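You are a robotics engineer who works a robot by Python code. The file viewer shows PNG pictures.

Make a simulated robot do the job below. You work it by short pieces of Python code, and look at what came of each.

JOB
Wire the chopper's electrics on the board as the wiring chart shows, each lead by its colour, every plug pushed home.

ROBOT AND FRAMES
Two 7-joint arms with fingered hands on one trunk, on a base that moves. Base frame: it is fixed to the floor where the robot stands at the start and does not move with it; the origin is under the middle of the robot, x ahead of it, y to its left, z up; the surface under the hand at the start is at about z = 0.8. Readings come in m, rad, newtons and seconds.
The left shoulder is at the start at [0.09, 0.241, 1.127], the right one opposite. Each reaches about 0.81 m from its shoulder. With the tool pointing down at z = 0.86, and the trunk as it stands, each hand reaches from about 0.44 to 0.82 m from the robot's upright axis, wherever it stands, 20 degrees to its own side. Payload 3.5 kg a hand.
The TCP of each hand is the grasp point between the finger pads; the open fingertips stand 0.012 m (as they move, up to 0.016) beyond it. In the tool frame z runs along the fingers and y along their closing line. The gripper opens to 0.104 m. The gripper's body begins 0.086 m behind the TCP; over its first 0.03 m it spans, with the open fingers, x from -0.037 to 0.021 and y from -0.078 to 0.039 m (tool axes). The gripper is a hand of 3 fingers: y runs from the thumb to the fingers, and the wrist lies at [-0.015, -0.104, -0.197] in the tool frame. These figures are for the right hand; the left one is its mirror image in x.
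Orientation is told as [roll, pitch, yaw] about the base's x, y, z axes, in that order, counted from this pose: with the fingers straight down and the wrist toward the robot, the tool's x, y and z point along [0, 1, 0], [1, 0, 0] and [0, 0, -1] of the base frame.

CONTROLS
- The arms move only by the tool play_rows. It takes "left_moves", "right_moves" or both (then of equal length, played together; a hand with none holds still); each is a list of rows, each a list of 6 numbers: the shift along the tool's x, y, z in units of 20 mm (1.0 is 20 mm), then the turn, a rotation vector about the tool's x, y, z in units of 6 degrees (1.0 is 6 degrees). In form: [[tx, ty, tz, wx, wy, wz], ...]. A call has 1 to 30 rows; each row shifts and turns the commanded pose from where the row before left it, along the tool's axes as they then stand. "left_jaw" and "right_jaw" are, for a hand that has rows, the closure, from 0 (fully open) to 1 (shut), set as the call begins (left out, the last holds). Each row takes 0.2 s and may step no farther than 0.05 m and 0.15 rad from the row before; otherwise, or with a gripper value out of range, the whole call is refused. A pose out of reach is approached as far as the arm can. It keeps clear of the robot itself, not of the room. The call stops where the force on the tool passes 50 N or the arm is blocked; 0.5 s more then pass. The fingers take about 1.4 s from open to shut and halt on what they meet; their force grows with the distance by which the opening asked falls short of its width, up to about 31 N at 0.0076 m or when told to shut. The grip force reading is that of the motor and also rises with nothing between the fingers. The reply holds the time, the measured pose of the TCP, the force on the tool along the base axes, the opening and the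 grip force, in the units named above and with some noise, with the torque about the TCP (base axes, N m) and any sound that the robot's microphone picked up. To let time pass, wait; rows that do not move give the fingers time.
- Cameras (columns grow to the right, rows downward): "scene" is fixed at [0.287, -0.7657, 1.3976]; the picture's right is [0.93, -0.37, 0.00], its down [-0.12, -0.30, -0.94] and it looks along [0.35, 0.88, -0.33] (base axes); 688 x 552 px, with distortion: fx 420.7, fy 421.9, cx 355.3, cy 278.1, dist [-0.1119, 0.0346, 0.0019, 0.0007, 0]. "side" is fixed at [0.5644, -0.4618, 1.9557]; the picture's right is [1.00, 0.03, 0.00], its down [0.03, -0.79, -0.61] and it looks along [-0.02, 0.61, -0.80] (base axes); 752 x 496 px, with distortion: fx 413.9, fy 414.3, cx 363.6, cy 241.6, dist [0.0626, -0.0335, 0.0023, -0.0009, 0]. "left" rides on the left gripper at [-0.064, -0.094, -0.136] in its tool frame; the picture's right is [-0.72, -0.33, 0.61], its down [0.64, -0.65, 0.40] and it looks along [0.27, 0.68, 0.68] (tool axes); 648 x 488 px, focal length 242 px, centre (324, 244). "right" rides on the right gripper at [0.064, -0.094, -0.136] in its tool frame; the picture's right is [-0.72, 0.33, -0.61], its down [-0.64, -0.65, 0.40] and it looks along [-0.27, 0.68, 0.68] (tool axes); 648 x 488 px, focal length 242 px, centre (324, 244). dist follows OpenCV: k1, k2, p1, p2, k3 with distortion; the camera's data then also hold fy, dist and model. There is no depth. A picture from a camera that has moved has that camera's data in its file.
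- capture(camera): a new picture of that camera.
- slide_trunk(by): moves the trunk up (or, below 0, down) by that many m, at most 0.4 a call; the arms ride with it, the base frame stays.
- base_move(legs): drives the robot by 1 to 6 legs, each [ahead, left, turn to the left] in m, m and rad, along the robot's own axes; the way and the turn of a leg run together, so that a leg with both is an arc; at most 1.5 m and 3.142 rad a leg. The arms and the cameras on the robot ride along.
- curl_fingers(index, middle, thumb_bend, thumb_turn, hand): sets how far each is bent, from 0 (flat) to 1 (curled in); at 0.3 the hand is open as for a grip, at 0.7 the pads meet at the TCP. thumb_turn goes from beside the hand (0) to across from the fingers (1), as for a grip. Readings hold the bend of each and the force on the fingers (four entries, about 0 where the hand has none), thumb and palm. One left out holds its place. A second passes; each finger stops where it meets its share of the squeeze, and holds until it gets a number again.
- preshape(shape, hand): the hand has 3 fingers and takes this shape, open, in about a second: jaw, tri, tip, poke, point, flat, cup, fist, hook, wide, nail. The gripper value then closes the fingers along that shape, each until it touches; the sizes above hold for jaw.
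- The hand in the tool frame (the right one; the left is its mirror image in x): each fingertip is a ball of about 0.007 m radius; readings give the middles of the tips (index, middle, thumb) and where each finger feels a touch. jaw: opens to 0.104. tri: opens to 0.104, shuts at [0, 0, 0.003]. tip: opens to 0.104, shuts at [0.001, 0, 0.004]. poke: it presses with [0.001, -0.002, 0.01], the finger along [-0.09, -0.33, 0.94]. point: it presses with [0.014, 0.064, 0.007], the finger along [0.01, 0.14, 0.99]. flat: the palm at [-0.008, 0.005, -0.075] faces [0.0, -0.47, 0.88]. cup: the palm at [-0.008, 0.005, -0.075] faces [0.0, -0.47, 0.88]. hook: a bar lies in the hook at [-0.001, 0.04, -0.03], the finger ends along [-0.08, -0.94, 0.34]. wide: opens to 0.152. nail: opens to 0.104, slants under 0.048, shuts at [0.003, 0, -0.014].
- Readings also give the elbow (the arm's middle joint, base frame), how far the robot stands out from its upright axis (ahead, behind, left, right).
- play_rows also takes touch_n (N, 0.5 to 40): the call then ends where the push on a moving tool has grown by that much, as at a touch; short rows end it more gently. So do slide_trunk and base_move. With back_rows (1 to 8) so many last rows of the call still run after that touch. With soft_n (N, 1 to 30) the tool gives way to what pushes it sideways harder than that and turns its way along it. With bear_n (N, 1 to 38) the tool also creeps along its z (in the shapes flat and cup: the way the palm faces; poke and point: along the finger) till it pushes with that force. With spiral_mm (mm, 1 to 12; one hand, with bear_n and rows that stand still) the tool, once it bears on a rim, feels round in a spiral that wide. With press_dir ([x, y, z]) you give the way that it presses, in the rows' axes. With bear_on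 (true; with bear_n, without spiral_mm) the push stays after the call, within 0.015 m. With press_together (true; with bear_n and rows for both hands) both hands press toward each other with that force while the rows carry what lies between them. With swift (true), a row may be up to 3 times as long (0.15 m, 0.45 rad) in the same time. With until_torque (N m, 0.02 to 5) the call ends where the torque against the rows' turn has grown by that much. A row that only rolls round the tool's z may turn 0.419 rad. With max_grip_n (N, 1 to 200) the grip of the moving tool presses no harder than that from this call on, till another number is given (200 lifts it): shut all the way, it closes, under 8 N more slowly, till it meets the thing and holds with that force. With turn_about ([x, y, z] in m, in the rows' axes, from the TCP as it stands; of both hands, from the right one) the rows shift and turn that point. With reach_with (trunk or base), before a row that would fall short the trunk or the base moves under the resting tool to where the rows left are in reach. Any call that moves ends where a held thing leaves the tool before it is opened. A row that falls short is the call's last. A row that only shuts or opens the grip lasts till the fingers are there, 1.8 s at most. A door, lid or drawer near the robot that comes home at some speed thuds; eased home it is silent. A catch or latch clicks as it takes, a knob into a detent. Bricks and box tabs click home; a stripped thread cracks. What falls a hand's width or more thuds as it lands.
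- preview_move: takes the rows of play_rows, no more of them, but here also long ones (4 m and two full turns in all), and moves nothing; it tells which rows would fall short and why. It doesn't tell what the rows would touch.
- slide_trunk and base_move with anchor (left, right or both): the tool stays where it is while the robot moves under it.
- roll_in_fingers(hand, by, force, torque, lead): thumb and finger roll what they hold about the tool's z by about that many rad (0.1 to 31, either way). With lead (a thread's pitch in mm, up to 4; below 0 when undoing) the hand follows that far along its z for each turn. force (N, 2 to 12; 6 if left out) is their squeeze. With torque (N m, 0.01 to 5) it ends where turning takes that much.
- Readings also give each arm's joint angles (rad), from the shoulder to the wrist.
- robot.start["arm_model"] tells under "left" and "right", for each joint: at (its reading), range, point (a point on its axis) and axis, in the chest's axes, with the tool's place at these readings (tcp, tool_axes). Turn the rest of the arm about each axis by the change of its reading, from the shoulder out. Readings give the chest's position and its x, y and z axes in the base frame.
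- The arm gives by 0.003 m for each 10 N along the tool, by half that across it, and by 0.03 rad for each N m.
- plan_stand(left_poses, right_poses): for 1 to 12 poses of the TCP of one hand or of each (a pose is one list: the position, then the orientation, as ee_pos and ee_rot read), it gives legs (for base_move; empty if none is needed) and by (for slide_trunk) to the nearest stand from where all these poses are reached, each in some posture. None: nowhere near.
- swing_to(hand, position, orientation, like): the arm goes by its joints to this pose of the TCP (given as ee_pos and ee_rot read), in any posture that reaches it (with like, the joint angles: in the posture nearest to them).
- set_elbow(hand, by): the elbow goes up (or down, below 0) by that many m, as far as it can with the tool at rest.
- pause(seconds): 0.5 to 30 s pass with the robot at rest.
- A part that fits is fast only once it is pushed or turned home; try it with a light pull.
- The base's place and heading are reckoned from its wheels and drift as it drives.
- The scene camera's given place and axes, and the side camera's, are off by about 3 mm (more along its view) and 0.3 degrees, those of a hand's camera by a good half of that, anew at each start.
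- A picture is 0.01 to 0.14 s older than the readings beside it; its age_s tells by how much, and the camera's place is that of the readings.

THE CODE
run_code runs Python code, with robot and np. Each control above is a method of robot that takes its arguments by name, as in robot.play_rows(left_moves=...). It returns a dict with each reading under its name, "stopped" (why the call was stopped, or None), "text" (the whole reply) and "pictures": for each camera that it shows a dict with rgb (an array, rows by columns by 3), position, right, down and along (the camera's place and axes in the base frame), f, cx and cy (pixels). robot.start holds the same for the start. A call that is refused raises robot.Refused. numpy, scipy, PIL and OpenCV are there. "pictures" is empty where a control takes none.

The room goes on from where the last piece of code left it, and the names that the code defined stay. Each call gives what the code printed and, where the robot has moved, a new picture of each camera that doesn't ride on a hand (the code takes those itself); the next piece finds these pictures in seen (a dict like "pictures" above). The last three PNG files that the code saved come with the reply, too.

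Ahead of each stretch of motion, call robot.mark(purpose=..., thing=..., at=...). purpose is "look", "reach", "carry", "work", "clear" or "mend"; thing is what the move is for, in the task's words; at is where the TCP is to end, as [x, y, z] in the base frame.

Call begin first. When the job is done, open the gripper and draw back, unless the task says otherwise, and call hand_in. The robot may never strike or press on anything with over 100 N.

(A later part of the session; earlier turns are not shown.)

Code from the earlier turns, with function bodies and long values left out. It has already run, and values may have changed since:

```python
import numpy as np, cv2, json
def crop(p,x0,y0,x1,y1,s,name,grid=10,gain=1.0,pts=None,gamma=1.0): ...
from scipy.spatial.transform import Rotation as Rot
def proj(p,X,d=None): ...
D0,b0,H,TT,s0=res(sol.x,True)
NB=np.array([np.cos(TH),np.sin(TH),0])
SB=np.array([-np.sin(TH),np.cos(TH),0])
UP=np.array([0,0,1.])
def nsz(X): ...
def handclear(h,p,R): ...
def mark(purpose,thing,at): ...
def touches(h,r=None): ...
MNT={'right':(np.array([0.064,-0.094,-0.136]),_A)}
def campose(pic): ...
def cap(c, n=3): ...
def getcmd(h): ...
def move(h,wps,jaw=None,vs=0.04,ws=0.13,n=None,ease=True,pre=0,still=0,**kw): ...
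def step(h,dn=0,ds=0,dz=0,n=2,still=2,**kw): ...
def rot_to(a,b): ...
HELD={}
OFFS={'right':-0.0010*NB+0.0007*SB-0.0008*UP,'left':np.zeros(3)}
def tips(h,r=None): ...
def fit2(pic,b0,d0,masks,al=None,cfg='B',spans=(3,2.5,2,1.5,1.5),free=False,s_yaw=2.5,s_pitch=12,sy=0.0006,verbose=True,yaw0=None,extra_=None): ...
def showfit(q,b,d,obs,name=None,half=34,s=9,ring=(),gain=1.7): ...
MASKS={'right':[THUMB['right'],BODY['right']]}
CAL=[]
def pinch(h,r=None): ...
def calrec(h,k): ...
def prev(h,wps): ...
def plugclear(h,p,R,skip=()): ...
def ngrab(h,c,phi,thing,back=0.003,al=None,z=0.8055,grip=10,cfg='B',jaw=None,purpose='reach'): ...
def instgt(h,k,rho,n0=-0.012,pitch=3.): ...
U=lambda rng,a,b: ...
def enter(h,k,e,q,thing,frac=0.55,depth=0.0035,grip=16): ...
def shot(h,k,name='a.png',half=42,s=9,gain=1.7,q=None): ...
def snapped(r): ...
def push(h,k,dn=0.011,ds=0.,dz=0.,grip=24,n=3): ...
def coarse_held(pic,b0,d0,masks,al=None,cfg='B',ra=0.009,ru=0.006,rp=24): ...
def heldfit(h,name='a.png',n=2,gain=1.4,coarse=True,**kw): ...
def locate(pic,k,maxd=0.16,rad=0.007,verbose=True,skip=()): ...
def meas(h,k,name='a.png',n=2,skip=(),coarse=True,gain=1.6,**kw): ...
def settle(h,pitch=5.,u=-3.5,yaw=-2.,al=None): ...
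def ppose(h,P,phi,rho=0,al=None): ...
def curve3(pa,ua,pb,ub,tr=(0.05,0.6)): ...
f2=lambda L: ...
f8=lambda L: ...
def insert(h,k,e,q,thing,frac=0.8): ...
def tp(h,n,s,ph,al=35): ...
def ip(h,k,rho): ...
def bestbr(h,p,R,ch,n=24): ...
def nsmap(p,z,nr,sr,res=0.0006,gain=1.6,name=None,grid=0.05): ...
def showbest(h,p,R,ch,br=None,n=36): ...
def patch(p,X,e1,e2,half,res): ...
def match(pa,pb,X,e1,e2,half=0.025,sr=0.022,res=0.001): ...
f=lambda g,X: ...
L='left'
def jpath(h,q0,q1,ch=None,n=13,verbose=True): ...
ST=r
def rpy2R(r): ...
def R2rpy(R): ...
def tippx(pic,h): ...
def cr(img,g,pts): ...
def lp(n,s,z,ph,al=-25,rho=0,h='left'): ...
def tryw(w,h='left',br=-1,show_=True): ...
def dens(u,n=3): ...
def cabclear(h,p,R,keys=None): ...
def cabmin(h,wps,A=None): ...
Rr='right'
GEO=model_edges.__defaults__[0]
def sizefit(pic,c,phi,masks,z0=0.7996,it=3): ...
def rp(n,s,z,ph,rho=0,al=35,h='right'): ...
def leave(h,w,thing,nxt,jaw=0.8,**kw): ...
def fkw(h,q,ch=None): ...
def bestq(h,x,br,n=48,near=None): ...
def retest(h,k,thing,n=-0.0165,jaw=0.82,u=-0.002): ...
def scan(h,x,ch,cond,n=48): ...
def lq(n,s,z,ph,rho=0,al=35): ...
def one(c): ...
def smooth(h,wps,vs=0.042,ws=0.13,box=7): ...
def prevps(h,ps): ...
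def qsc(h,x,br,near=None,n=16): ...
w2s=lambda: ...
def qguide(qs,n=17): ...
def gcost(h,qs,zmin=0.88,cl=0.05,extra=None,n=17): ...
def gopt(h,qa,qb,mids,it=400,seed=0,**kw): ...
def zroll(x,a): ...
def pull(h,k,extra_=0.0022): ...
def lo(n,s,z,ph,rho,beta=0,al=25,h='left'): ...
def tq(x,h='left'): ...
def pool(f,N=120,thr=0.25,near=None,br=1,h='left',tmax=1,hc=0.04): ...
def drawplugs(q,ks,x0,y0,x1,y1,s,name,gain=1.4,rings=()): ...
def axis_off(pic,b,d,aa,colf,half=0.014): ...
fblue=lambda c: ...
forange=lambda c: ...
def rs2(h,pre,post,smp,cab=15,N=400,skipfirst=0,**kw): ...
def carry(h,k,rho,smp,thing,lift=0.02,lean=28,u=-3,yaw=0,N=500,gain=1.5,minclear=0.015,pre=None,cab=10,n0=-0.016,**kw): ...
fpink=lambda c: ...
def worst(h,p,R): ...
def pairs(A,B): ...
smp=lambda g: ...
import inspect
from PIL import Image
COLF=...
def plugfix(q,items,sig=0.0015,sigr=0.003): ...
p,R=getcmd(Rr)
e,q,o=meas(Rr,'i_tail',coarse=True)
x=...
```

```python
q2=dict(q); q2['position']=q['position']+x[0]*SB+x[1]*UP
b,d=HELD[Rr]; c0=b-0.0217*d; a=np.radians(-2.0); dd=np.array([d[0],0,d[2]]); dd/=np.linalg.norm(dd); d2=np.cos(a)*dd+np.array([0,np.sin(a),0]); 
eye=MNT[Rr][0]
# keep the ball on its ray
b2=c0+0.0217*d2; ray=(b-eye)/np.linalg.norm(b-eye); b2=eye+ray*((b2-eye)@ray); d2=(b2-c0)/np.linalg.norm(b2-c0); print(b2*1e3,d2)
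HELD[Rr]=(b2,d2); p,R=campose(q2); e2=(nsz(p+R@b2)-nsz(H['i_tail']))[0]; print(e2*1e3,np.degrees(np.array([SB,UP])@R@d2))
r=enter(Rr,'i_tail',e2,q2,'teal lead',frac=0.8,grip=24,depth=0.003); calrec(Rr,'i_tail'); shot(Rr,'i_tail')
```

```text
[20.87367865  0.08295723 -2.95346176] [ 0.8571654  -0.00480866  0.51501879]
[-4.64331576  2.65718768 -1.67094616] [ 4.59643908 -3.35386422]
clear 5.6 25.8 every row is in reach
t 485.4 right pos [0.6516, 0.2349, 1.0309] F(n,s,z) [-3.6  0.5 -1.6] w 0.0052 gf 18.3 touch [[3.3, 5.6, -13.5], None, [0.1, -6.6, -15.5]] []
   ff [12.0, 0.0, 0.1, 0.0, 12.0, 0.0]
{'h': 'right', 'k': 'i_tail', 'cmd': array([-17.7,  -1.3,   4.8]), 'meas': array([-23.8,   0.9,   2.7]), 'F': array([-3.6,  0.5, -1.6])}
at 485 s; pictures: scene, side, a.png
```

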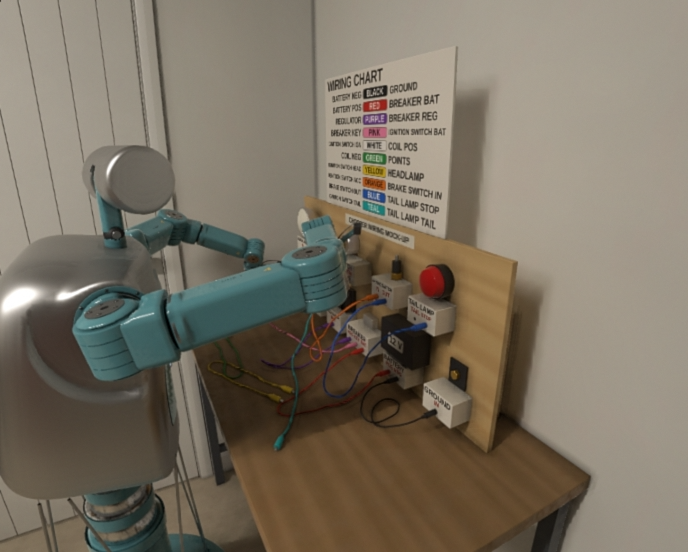

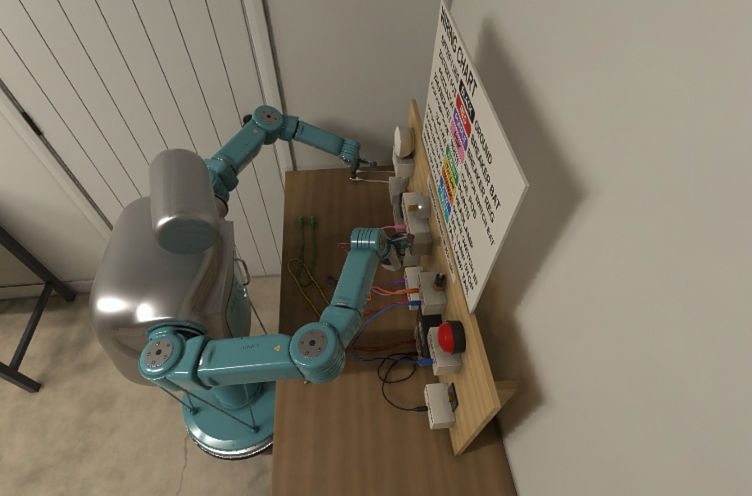

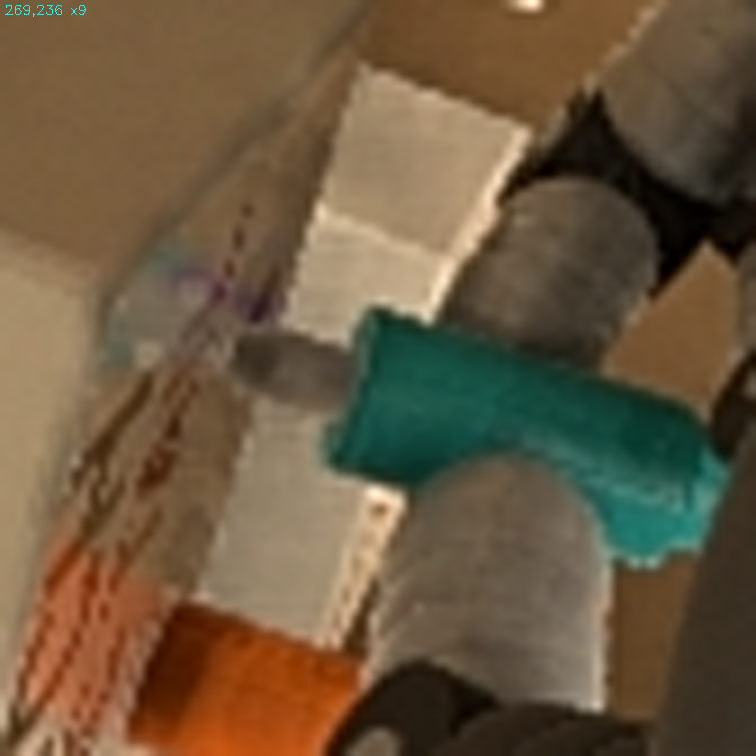

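```python
pic=cap(Rr,3); print('read-cmd',((nsz(campose(pic)[0])-nsz(getcmd(Rr)[0]))[0]*1e3).round(1), np.degrees(Rot.from_matrix(campose(pic)[1]@getcmd(Rr)[1].T).as_rotvec()).round(2))
q=dict(pic); q['position']=np.array(pic['position'])+0.5*OFFS[Rr]
IT=[('b_in','orange',[0.008,0.012,0.016,0.02]),('i_acc','orange',[0.004,0.006,0.008]),('i_bat','pink',[0.008,0.012,0.016,0.02]),('k_bat','red',[0.008,0.012,0.016,0.02]),('k_key','pink',[0.008,0.012,0.016,0.02]),('k_reg','purple',[0.008,0.012,0.016])]
x=plugfix(q,IT); q['position']=q['position']+x[0]*SB+x[1]*UP
p,R=campose(q); print('true-cmd',((nsz(p)-nsz(getcmd(Rr)[0]))[0]*1e3).round(1))
b,d=HELD[Rr]; b,d=coarse_held(q,b,d,MASKS[Rr],ra=0.005,ru=0.005,rp=20); b,d,obs=fit2(q,b,d,MASKS[Rr],spans=(2,1.5,1.5))
e=(nsz(p+R@b)-nsz(H['i_tail']))[0]; print('ball-hole',(e*1e3).round(1),'axis s,z deg',np.degrees((np.array([SB,UP])@R@d)).round(1))
showfit(q,b,d,obs,'a.png',half=60,s=7,ring=[H['i_tail'],H['i_acc']],gain=1.6)
drawplugs(q,['i_acc','i_bat'],255,240,365,380,7,'b.png',rings=['i_tail','i_ign','i_head'])
```

```text
read-cmd [-6.1  2.2 -2. ] [0.13 0.16 0.4 ]
b_in [0.64 0.64 0.45 0.4 ] nrm s,z [-0.93  0.36] dist 0.153
i_acc [1.24 1.15 1.09] nrm s,z [-0.76 -0.65] dist 0.189
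i_bat [0.35 0.25 0.01 0.01] nrm s,z [-0.67 -0.74] dist 0.213
k_bat [1.8  1.73 1.49 1.63] nrm s,z [-1.   -0.04] dist 0.317
k_key [2.37 2.69 2.82 2.89] nrm s,z [-0.99 -0.15] dist 0.321
k_reg [2.19 2.33 2.38] nrm s,z [-0.97 -0.26] dist 0.328
cam shift s,z mm [ 0.75 -0.02] rot deg 0.14 res [ 0.8 -0.2  1.  -0.1 -1.2 -0.8  0.5 -0.   0.8]
true-cmd [-6.9  3.4 -2.7]
ball [18.8 -1.1 -3.8] yaw -1.7 (prior -9.0) pitch 0.5 lever 19.4 u 0.3 dy 0.8 n 43 mad 0.26 
ball-hole [-4.2  2.8  1.3] axis s,z deg [ 4.9 -0.7]
at 485 s; pictures: a.png, b.png
```

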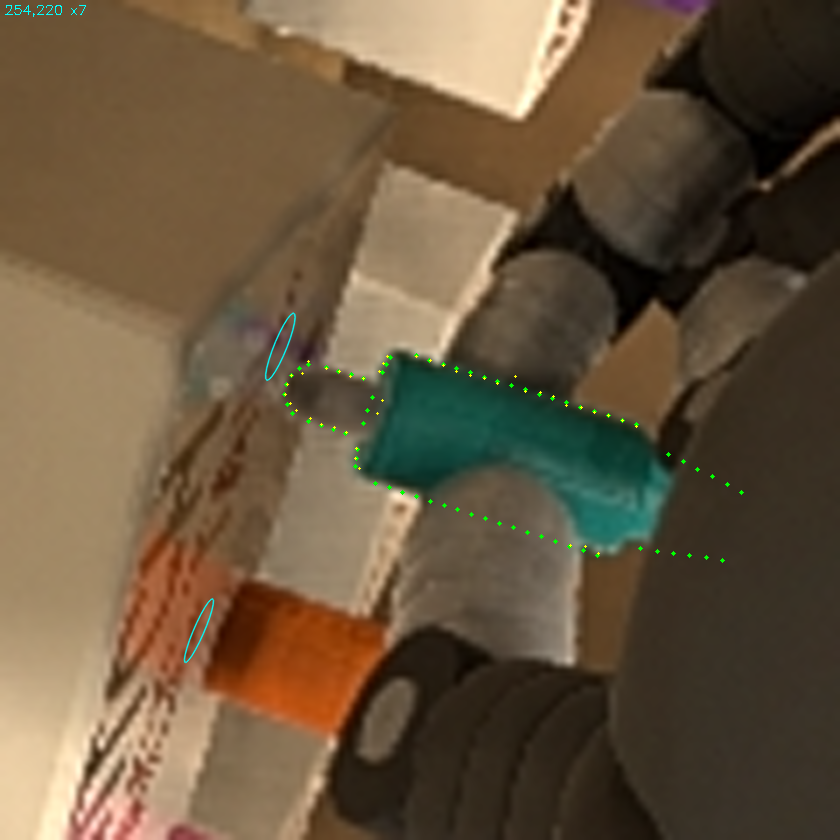

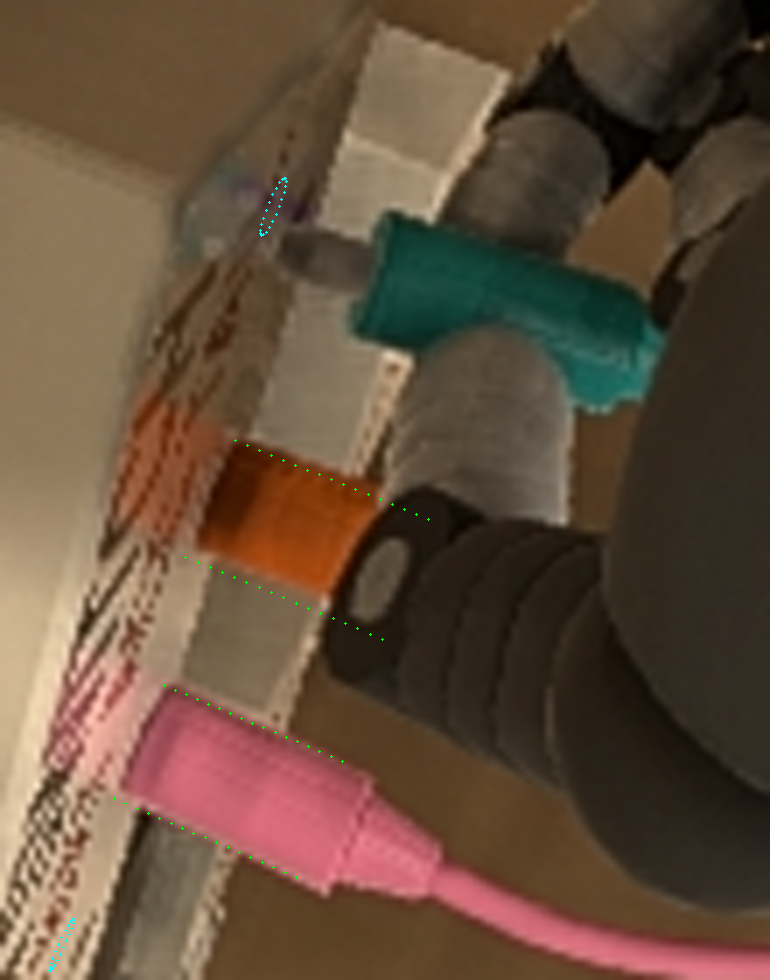

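```python
pr=cap(Rr,8); crop(pr,288,255,360,315,13,'a.png',gain=2.0,grid=10)
pl=cap(L,4); u=proj(pl,H['i_tail'])[0]; print(u,nsz(pl['position']))
Image.fromarray(np.clip(pl['rgb']*1.4,0,255).astype(np.uint8)).resize((1296,976),Image.LANCZOS).save('b.png')
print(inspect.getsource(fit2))
```

```text
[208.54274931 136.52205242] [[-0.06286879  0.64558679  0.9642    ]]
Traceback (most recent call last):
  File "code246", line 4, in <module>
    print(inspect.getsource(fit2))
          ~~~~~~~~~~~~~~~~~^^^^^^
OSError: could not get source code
at 485 s; pictures: a.png, b.png
```

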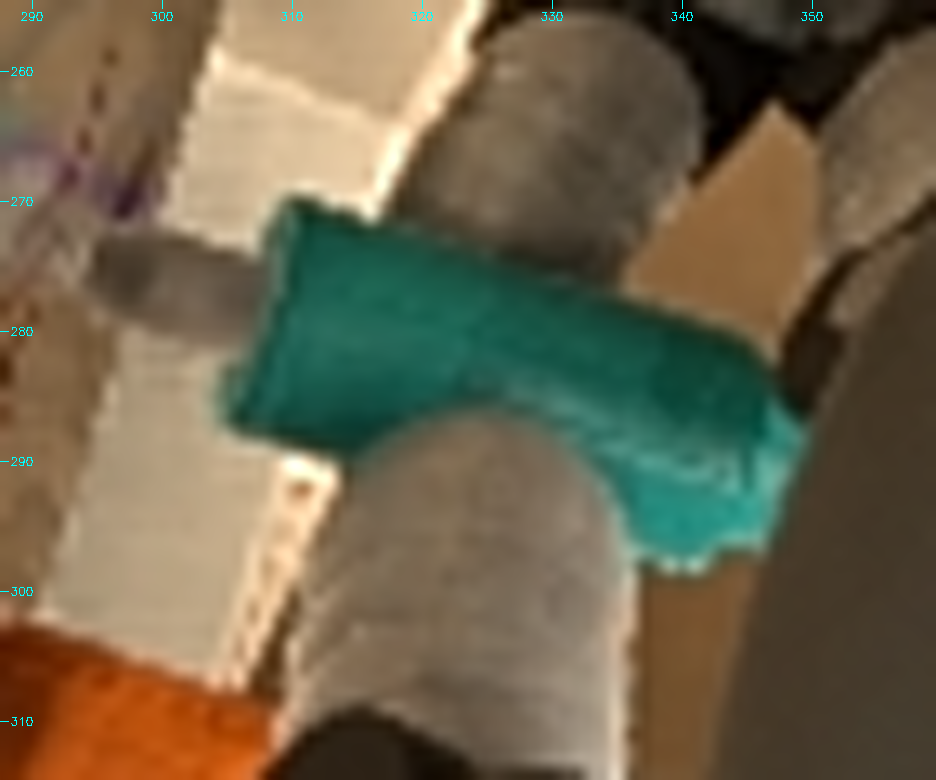

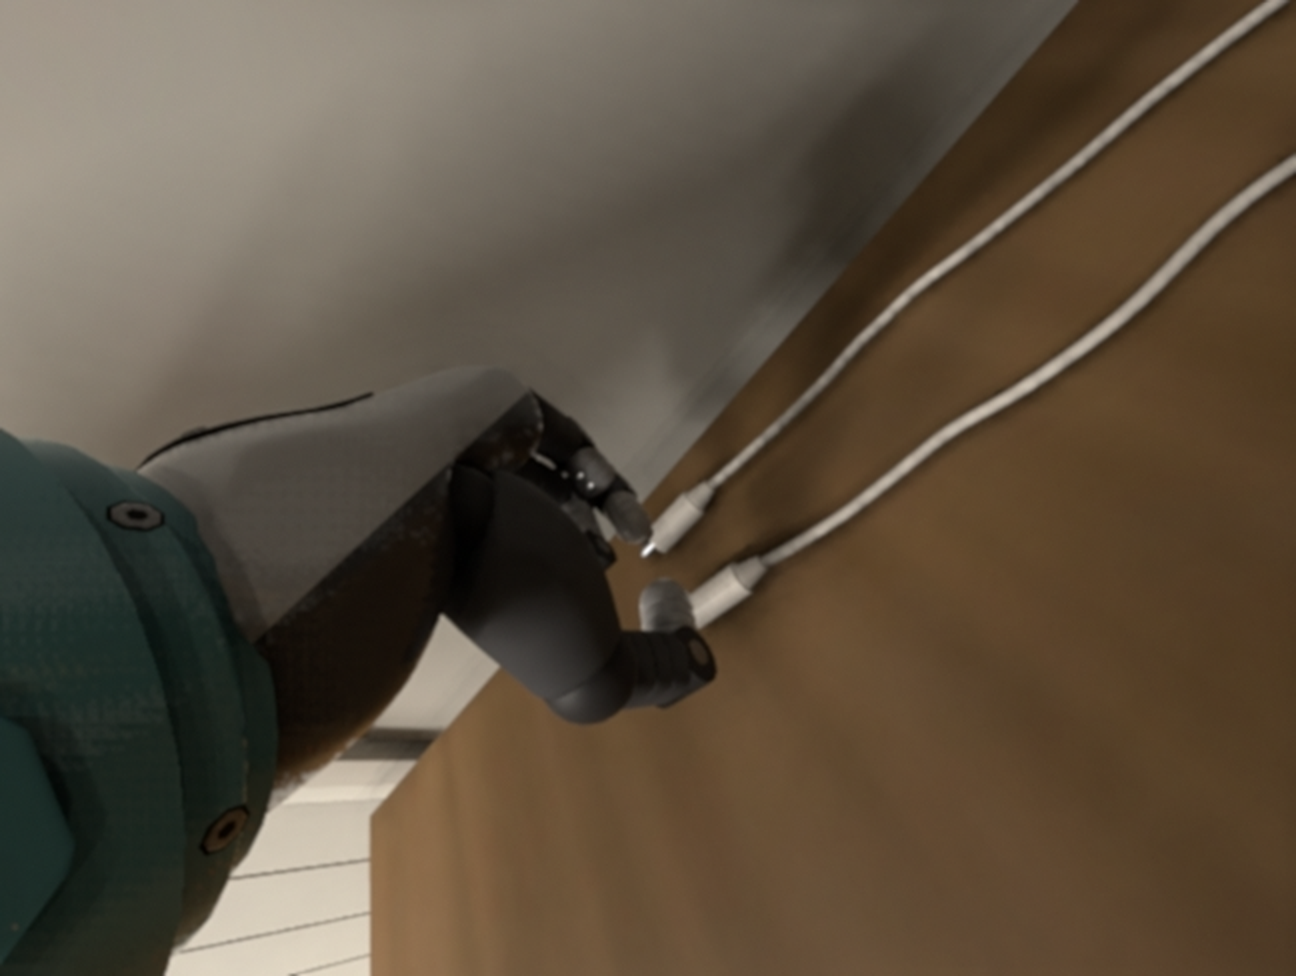

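```python
def setyaw(h,b,d,yaw):
    eye=MNT[h][0]; P0=pinch(h); c0=b-((b-P0)@d)*d; nrm=np.cross(c0-eye,d); nrm/=np.linalg.norm(nrm)
    best=min((Rot.from_rotvec(nrm*a).apply(d) for a in np.radians(np.arange(-30,30,0.1))),key=lambda v:abs(np.degrees(np.arcsin(v[1]))-yaw))
    ray=(b-eye)/np.linalg.norm(b-eye); t=np.linalg.lstsq(np.c_[ray,-best],c0-eye,rcond=None)[0]; return eye+t[0]*ray,best
def rims(pic,b,d,half=36,s=11,gain=2.0):
    p,R=campose(pic); B=p+R@b; D=R@d; u=proj(pic,B-0.016*D)[0]; x0,y0=int(u[0])-half,int(u[1])-int(half*.7)
    a=cv2.resize(np.clip(pic['rgb'][y0:y0+int(half*1.4),x0:x0+2*half]*gain,0,255).astype(np.uint8),None,fx=s,fy=s,interpolation=cv2.INTER_CUBIC)
    e1=np.cross(D,UP); e1/=np.linalg.norm(e1); e2=np.cross(D,e1); eye=np.array(pic['position'])
    for st in(GEO['BALL']-GEO['LB'],GEO['BALL']+GEO['LB']):
        for t in np.linspace(0,2*np.pi,36,endpoint=False):
            nr=np.cos(t)*e1+np.sin(t)*e2; P=B-st*D+GEO['RB']*nr
            if nr@(eye-P)>-0.01: v=proj(pic,P)[0]; cv2.circle(a,(int((v[0]-x0+.5)*s),int((v[1]-y0+.5)*s)),1,(255,0,0),-1)
    return a
ims=[]
for yw in(-2,-9,-16):
    bb,dd=setyaw(Rr,b,d,yw); p,R=campose(q); print(yw,(bb*1e3).round(1),((nsz(p+R@bb)-nsz(H['i_tail']))[0]*1e3).round(1),np.degrees(np.array([SB,UP])@R@dd).round(1)); ims.append(rims(pr,bb,dd,s=9))
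Image.fromarray(np.vstack(ims)).save('a.png')
```

```text
-2 [18.9 -1.2 -3.9] [-4.3  2.7  1.4] [ 4.6 -0.3]
-9 [20.  -3.6 -7.3] [-4.9  0.4  5.1] [-1.9 10.2]
-16 [ 21.3  -6.1 -10.9] [-5.6 -2.   8.9] [-8.5 20.6]
at 485 s; pictures: a.png
```

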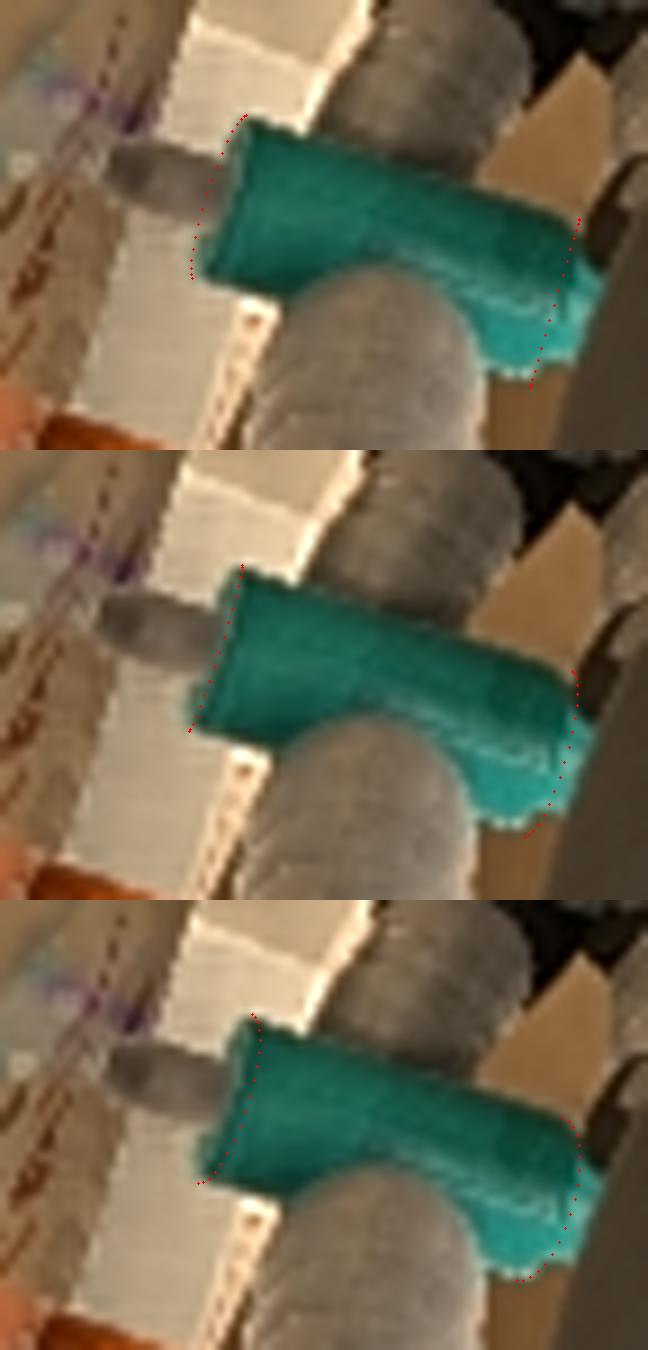

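```python
HELD[Rr]=setyaw(Rr,b,d,-9.0); b,d=HELD[Rr]; p0,R0=getcmd(Rr); Rt=campose(q)[1]
R2=rot_to(Rt@d,NB)@R0; offs=-0.0018*NB+0.0015*SB-0.003*UP
tg=(H['i_tail']-0.011*NB-offs-R2@b,R2); fin=(tg[0]+0.018*NB+offs,R2)
print('shift',(nsz(tg[0])-nsz(p0))*1e3,'hc',handclear(Rr,*fin),'pc',plugclear(Rr,*fin),cabclear(Rr,*fin))
ok,t,_=prev(Rr,[tg,(tg[0]+0.03*NB,R2)]); print(t)
if ok and handclear(Rr,*fin)>0.002:
    mark('mend','teal lead',tg[0]); move(Rr,[(p0-0.008*NB,R0),tg],n=4,ease=False,max_grip_n=24); calrec(Rr,'i_tail')
    def meas2(h,k,IT,yaw=None,name='a.png'):
        pic=cap(h,4); q=dict(pic); q['position']=np.array(pic['position'])+0.5*OFFS[h]
        x=plugfix(q,IT); q['position']=q['position']+x[0]*SB+x[1]*UP
        p,R=campose(q); print('true-cmd',((nsz(p)-nsz(getcmd(h)[0]))[0]*1e3).round(1))
        b,d=HELD[h]; b,d=coarse_held(q,b,d,MASKS[h],ra=0.005,ru=0.005,rp=20); b,d,obs=fit2(q,b,d,MASKS[h],spans=(2,1.5,1.5)); return q,b,d,obs
    q,b,d,obs=meas2(Rr,'i_tail',IT); ims=[]
    for yw in(-4,-7,-10):
        bb,dd=setyaw(Rr,b,d,yw); p,R=campose(q); print(yw,(bb*1e3).round(1),((nsz(p+R@bb)-nsz(H['i_tail']))[0]*1e3).round(1),np.degrees(np.array([SB,UP])@R@dd).round(1)); ims.append(rims(q,bb,dd,s=9))
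    Image.fromarray(np.vstack(ims)).save('a.png'); showfit(q,b,d,obs,'b.png',half=60,s=7,ring=[H['i_tail'],H['i_acc']],gain=1.6)
```

```text
shift [[-12.97862937   1.06589842  -2.24290641]] hc 0.0017568776456890357 pc 0.021064424638022265 {'pink': 65, 'purple': 176, 'blue': 85, 'orange': 38}
every row is in reach
at 485 s; pictures: scene, side
```

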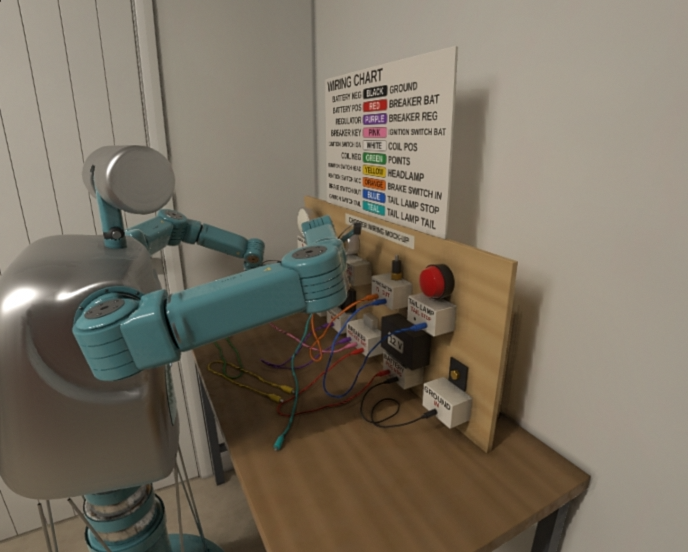

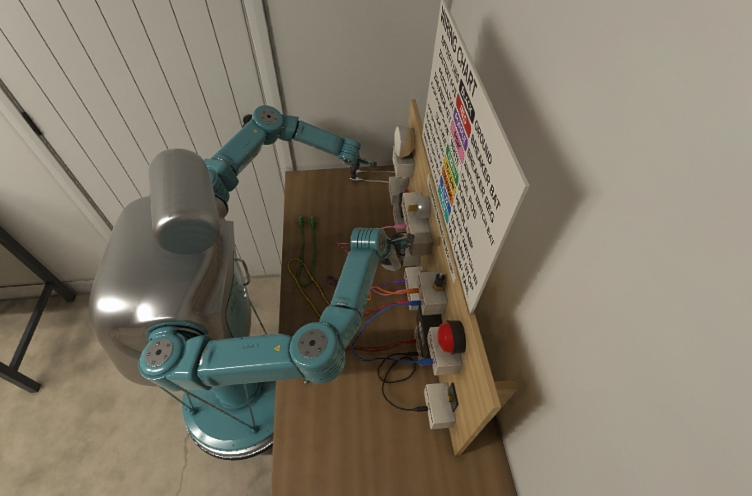

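```python
for fr in(0.4,0.6,0.8,1.0):
    R2=Rot.from_rotvec(fr*Rot.from_matrix(rot_to(Rt@d,NB)).as_rotvec()).as_matrix()@R0; fin=(H['i_tail']+0.007*NB-R2@b,R2)
    print(fr,handclear(Rr,*fin),plugclear(Rr,*fin)); print(worst(Rr,*fin))
```

```text
0.4 0.004164610090577135 0.019679381340603583
[(11, 4.2, [-0.012, 0.236, 1.053]), (9, 4.7, [-0.013, 0.239, 1.062]), (12, 9.3, [-0.014, 0.216, 1.008])]
0.6 0.0035222237294444438 0.0201523412589682
[(11, 3.5, [-0.011, 0.236, 1.053]), (9, 3.8, [-0.012, 0.239, 1.063]), (12, 9.5, [-0.014, 0.216, 1.009])]
0.8 0.0027769000726818992 0.02061452650791032
[(9, 2.8, [-0.011, 0.239, 1.064]), (11, 2.9, [-0.01, 0.236, 1.054]), (12, 9.8, [-0.015, 0.215, 1.01])]
1.0 0.0017568776456891467 0.021064424638022265
[(9, 1.8, [-0.01, 0.239, 1.064]), (11, 2.2, [-0.01, 0.236, 1.055]), (10, 8.4, [-0.017, 0.228, 1.078])]
at 485 s; pictures: none, as the robot has not moved
```

```python
R2=Rot.from_rotvec(0.75*Rot.from_matrix(rot_to(Rt@d,NB)).as_rotvec()).as_matrix()@R0
tg=(H['i_tail']-0.011*NB-offs-R2@b,R2)
mark('mend','teal lead',tg[0]); move(Rr,[(p0-0.008*NB,R0),tg],n=4,ease=False,max_grip_n=24); calrec(Rr,'i_tail')
def meas2(h,k,IT,yaws=(-4,-7,-10),rings=()):
    pic=cap(h,4); q=dict(pic); q['position']=np.array(pic['position'])+0.5*OFFS[h]
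    x=plugfix(q,IT); q['position']=q['position']+x[0]*SB+x[1]*UP
    p,R=campose(q); print('true-cmd',((nsz(p)-nsz(getcmd(h)[0]))[0]*1e3).round(1))
    b,d=HELD[h]; b,d=coarse_held(q,b,d,MASKS[h],ra=0.005,ru=0.005,rp=20); b,d,obs=fit2(q,b,d,MASKS[h],spans=(2,1.5,1.5)); ims=[]
    for yw in yaws:
        bb,dd=setyaw(h,b,d,yw); print(yw,(bb*1e3).round(1),((nsz(p+R@bb)-nsz(H[k]))[0]*1e3).round(1),np.degrees(np.array([SB,UP])@R@dd).round(1)); ims.append(rims(q,bb,dd,s=9))
    Image.fromarray(np.vstack(ims)).save('a.png'); showfit(q,b,d,obs,'b.png',half=60,s=7,ring=[H[k]]+[H[j] for j in rings],gain=1.6)
    return q,b,d
q,b,d=meas2(Rr,'i_tail',IT,rings=['i_acc'])
```

```text
t 486.6 right pos [0.6431, 0.2332, 1.0286] F(n,s,z) [ 1.6 -1.  -0.5] w 0.0052 gf 11.3 touch [[3.3, 6.8, -14.3], None, [-0.1, -7.3, -16.3]] []
{'h': 'right', 'k': 'i_tail', 'cmd': array([-29.6,   0.3,   3.2]), 'meas': array([-31.1,   0.3,   1.7]), 'F': array([ 1.6, -1. , -0.5])}
b_in [0.33 0.58 0.52 0.59] nrm s,z [-0.94  0.35] dist 0.149
i_acc [0.14 0.22 0.78] nrm s,z [-0.75 -0.66] dist 0.186
i_bat [ 0.28 -0.03 -0.19 -0.19] nrm s,z [-0.66 -0.75] dist 0.211
k_bat [1.58 1.56 1.44 1.35] nrm s,z [-1.   -0.04] dist 0.314
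k_key [2.54 2.54 2.69 2.92] nrm s,z [-0.99 -0.16] dist 0.318
k_reg [2.1  2.24 2.45] nrm s,z [-0.97 -0.26] dist 0.325
cam shift s,z mm [ 0.57 -0.4 ] rot deg 0.15 res [ 0.8  0.4  0.8 -0.1 -1.3 -1.   0.4 -0.3  0.9]
true-cmd [-2.3  1.  -2.6]
ball [21.1 -5.3 -7.7] yaw -11.1 (prior -7.1) pitch 10.2 lever 20.2 u 1.6 dy 0.6 n 45 mad 0.31 
-4 [19.9 -2.8 -4. ] [-10.2   2.   -1.9] [ 7.7 -6.6]
-7 [20.4 -3.9 -5.6] [-10.3   1.   -0.2] [ 5.  -2.2]
-10 [20.9 -5.  -7.2] [-10.4  -0.1   1.5] [2.2 2.3]
at 487 s; pictures: scene, side, a.png, b.png
```

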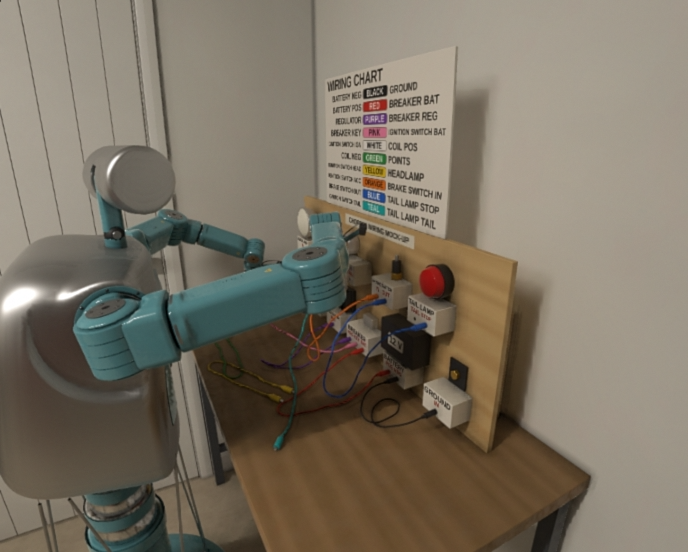

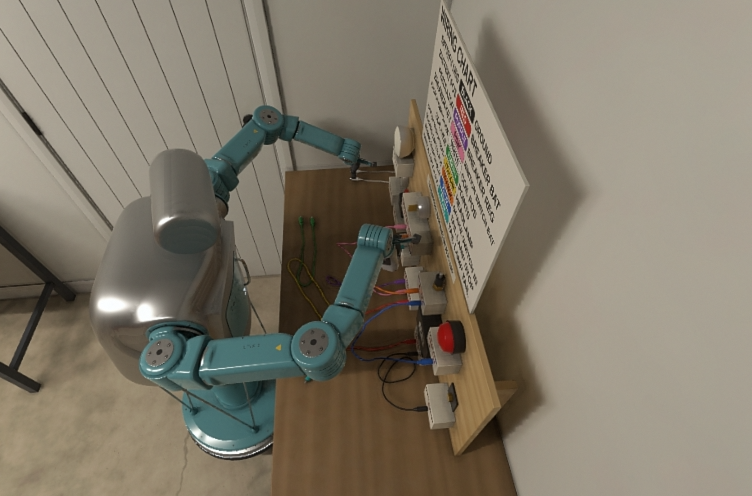

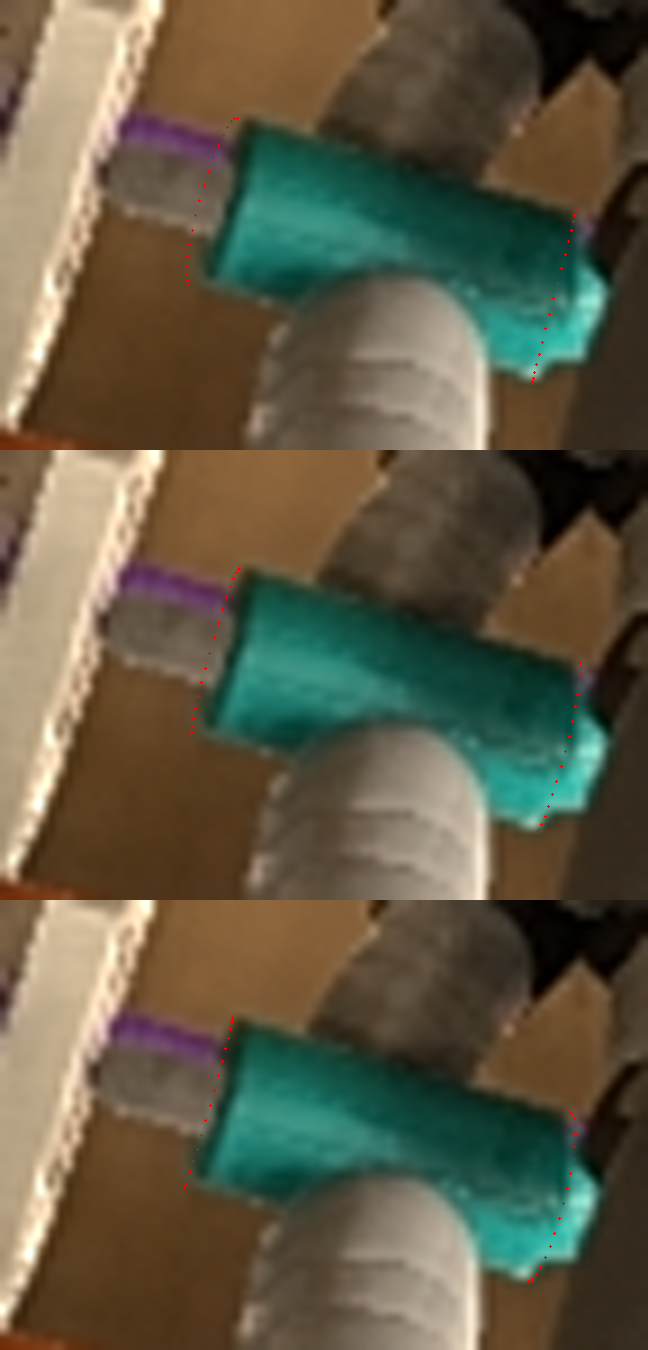

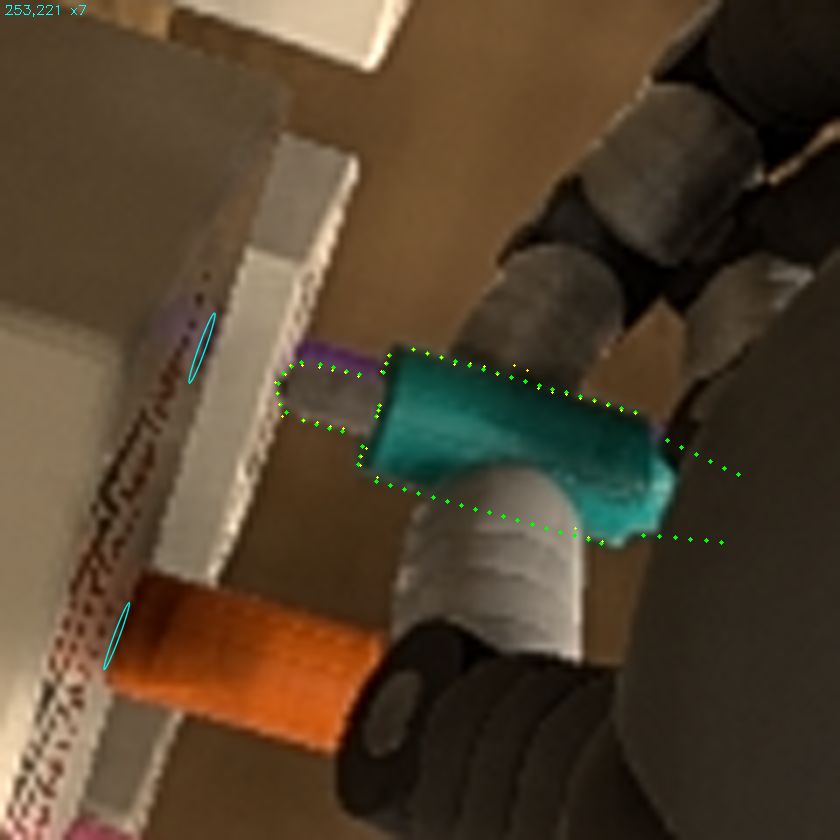

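```python
HELD[Rr]=setyaw(Rr,b,d,-7.5); b,d=HELD[Rr]; p,R=campose(q); e=(nsz(p+R@b)-nsz(H['i_tail']))[0]; print(e*1e3)
r=enter(Rr,'i_tail',e,q,'teal lead',frac=0.6,grip=24,depth=0.003); calrec(Rr,'i_tail'); shot(Rr,'i_tail')
```

```text
[-10.29981217   0.77594977   0.11689165]
clear 1.4 23.2 every row is in reach
t 487.9 right pos [0.654, 0.2352, 1.0263] F(n,s,z) [-4.1  1.2 -2.1] w 0.0055 gf 20.7 touch [[2.9, 6.2, -13.7], None, [0.6, -6.1, -15.8]] []
   ff [15.0, 0.1, 0.0, 0.0, 13.3, 0.0]
{'h': 'right', 'k': 'i_tail', 'cmd': array([-16.5,  -0.7,   2.4]), 'meas': array([-19.7,  -0.1,  -0.2]), 'F': array([-4.1,  1.2, -2.1])}
at 488 s; pictures: scene, side, a.png
```

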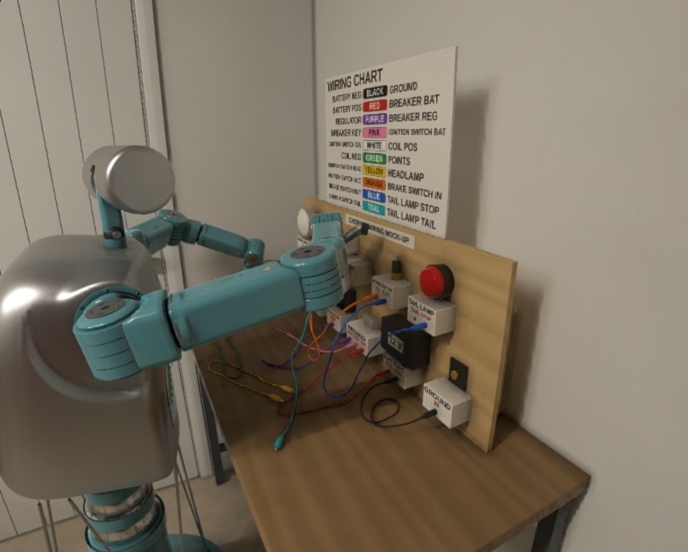

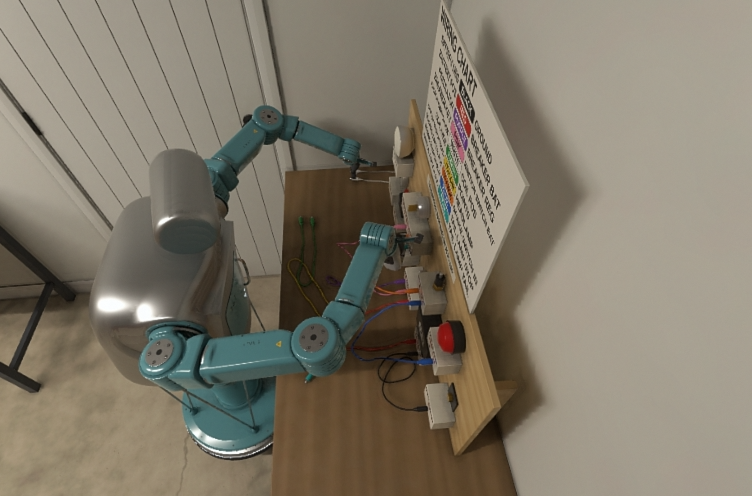

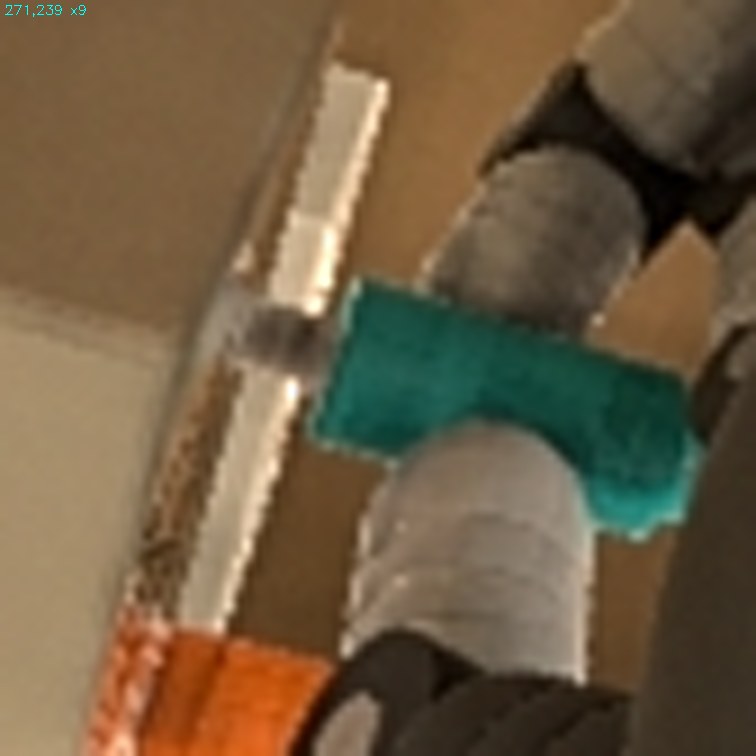

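```python
ok=push(Rr,'i_tail',0.0145,0.0004,-0.0004,grip=30,n=4); im=[shot(Rr,'i_tail',None,half=40,s=7)]
if ok: print('held',pull(Rr,'i_tail')); im.append(shot(Rr,'i_tail',None,half=40,s=7))
Image.fromarray(np.hstack(im)).save('a.png')
```

```text
t 489.4 right pos [0.6605, 0.237, 1.0256] F(n,s,z) [-22.7  -1.7  -3.2] w 0.0055 gf 29.8 touch [[3.1, 6.9, -14.6], None, [-3.5, -3.7, -16.6]] []
{'h': 'right', 'k': 'i_tail', 'cmd': array([-4.2, -0.4,  1. ]), 'meas': array([-15.8,   1.1,  -2. ]), 'F': array([-22.7,  -1.7,  -3.2])}
at 489 s; pictures: scene, side, a.png
```

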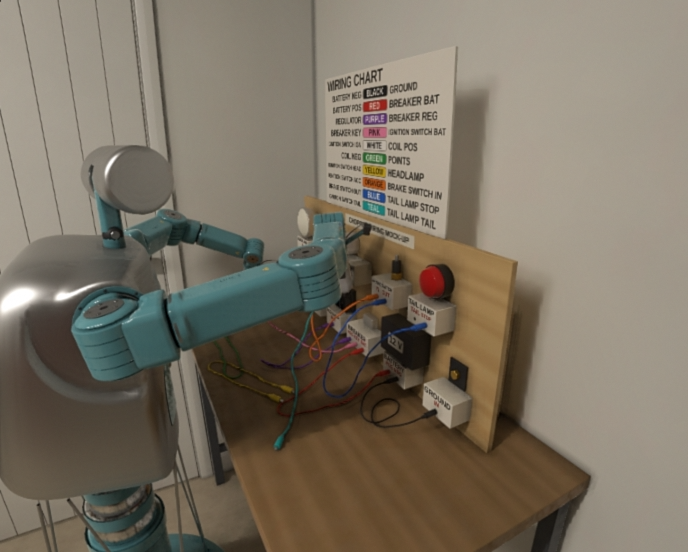

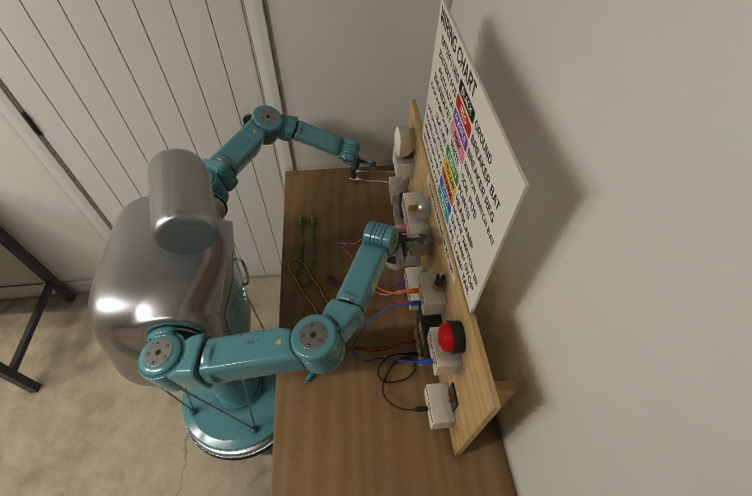

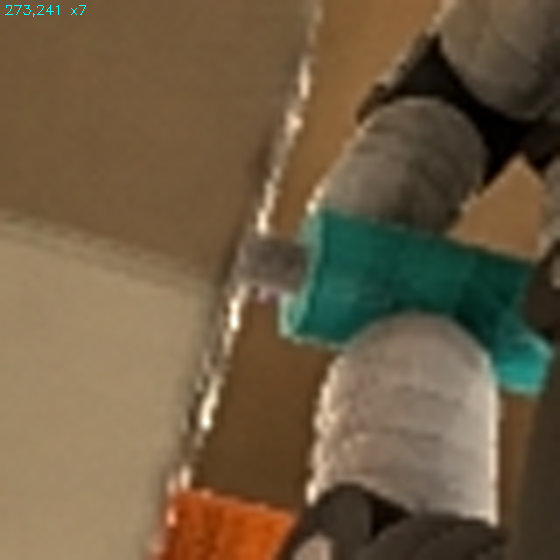

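```python
print(ST['right_wrist_torque'],ST['right_fingertips'],ST['right_finger forces'])
pr=cap(Rr,6); crop(pr,285,250,365,318,11,'c.png',gain=2.0,grid=10)
q,b,d=meas2(Rr,'i_tail',IT,yaws=(-8,-13,-18),rings=['i_acc'])
for c in CAL[:12]: print(c['h'],c['k'],c['cmd'],c['meas'],c['F'])
```

```text
[0.06, -0.06, -0.3] [[0.0041, 0.009, -0.0137], [-0.0092, -0.0026, -0.0586], [-0.0053, -0.009, -0.0191]] [28.5, 0.0, 0.1, 0.0, 29.3, 0.1]
b_in [0.49 0.5  0.56 0.62] nrm s,z [-0.93  0.37] dist 0.148
i_acc [0.82 0.67 1.17] nrm s,z [-0.75 -0.66] dist 0.183
i_bat [ 0.37  0.27  0.13 -0.03] nrm s,z [-0.66 -0.75] dist 0.209
k_bat [1.71 1.65 1.64 1.44] nrm s,z [-1.   -0.04] dist 0.313
k_key [2.5  2.65 2.79 2.79] nrm s,z [-0.99 -0.15] dist 0.316
k_reg [2.14 2.23 2.37] nrm s,z [-0.97 -0.26] dist 0.323
cam shift s,z mm [ 0.71 -0.11] rot deg 0.14 res [ 0.8  0.   0.9 -0.1 -1.2 -0.8  0.5 -0.1  0.8]
true-cmd [-12.5   2.6  -3.9]
ball [20.7 -3.8 -7. ] yaw -10.8 (prior -17.2) pitch 6.1 lever 21.2 u 1.9 dy 0.2 n 31 mad 0.28 
-8 [20.2 -2.7 -5.5] [ 7.   1.9 -3.1] [ 4.5 -1.4]
-13 [21.1 -4.7 -8.4] [ 6.8 -0.  -0. ] [-0.1  6.1]
-18 [ 22.1  -6.8 -11.3] [ 6.5 -2.   3.2] [-4.8 13.7]
right k_bat [-6.6 -0.8  1.7] [-12.6   0.   -0.2] [-8.8 -0.7 -1.3]
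right k_bat [-13.6  -0.1   1.7] [-14.1   1.2   0.9] [ 3.4 -0.9 -1. ]
right k_key [-4.8  0.4  6.6] [-11.7  -0.8   5.2] [-14.3  -3.5  -1.8]
right k_key [-12.5   0.4   5.9] [-12.2   0.1   4.5] [ 4.2  0.4 -3. ]
right k_reg [-9.9 -0.8  5.6] [-16.3  -2.    5.2] [-15.1  -2.   -1.5]
right k_reg [-6.   0.   6.2] [-12.   -1.2   4.2] [-15.7  -5.3  -1. ]
right k_reg [-14.1  -1.7   5.2] [-13.8  -2.4   3.9] [ 4.6  0.7 -2.4]
right reg [-9.6 -7.4  5.1] [-18.1  -6.1   4.3] [-15.2  -1.8  -1.2]
right reg [-18.4  -7.2   5.9] [-18.7  -5.6   6. ] [ 3.5  3.1 -0.2]
right i_bat [-7.  -5.2  3.8] [-15.3  -4.1   2.7] [-14.8  -2.3  -0.7]
right i_bat [-15.9  -4.7   3.4] [-15.9  -2.9   2.2] [-0.9 -0.5 -1.7]
right ground [-9.3 -2.1  2.9] [-17.   -3.2   0.9] [-17.6   2.2   1.3]
at 489 s; pictures: c.png, a.png, b.png
```

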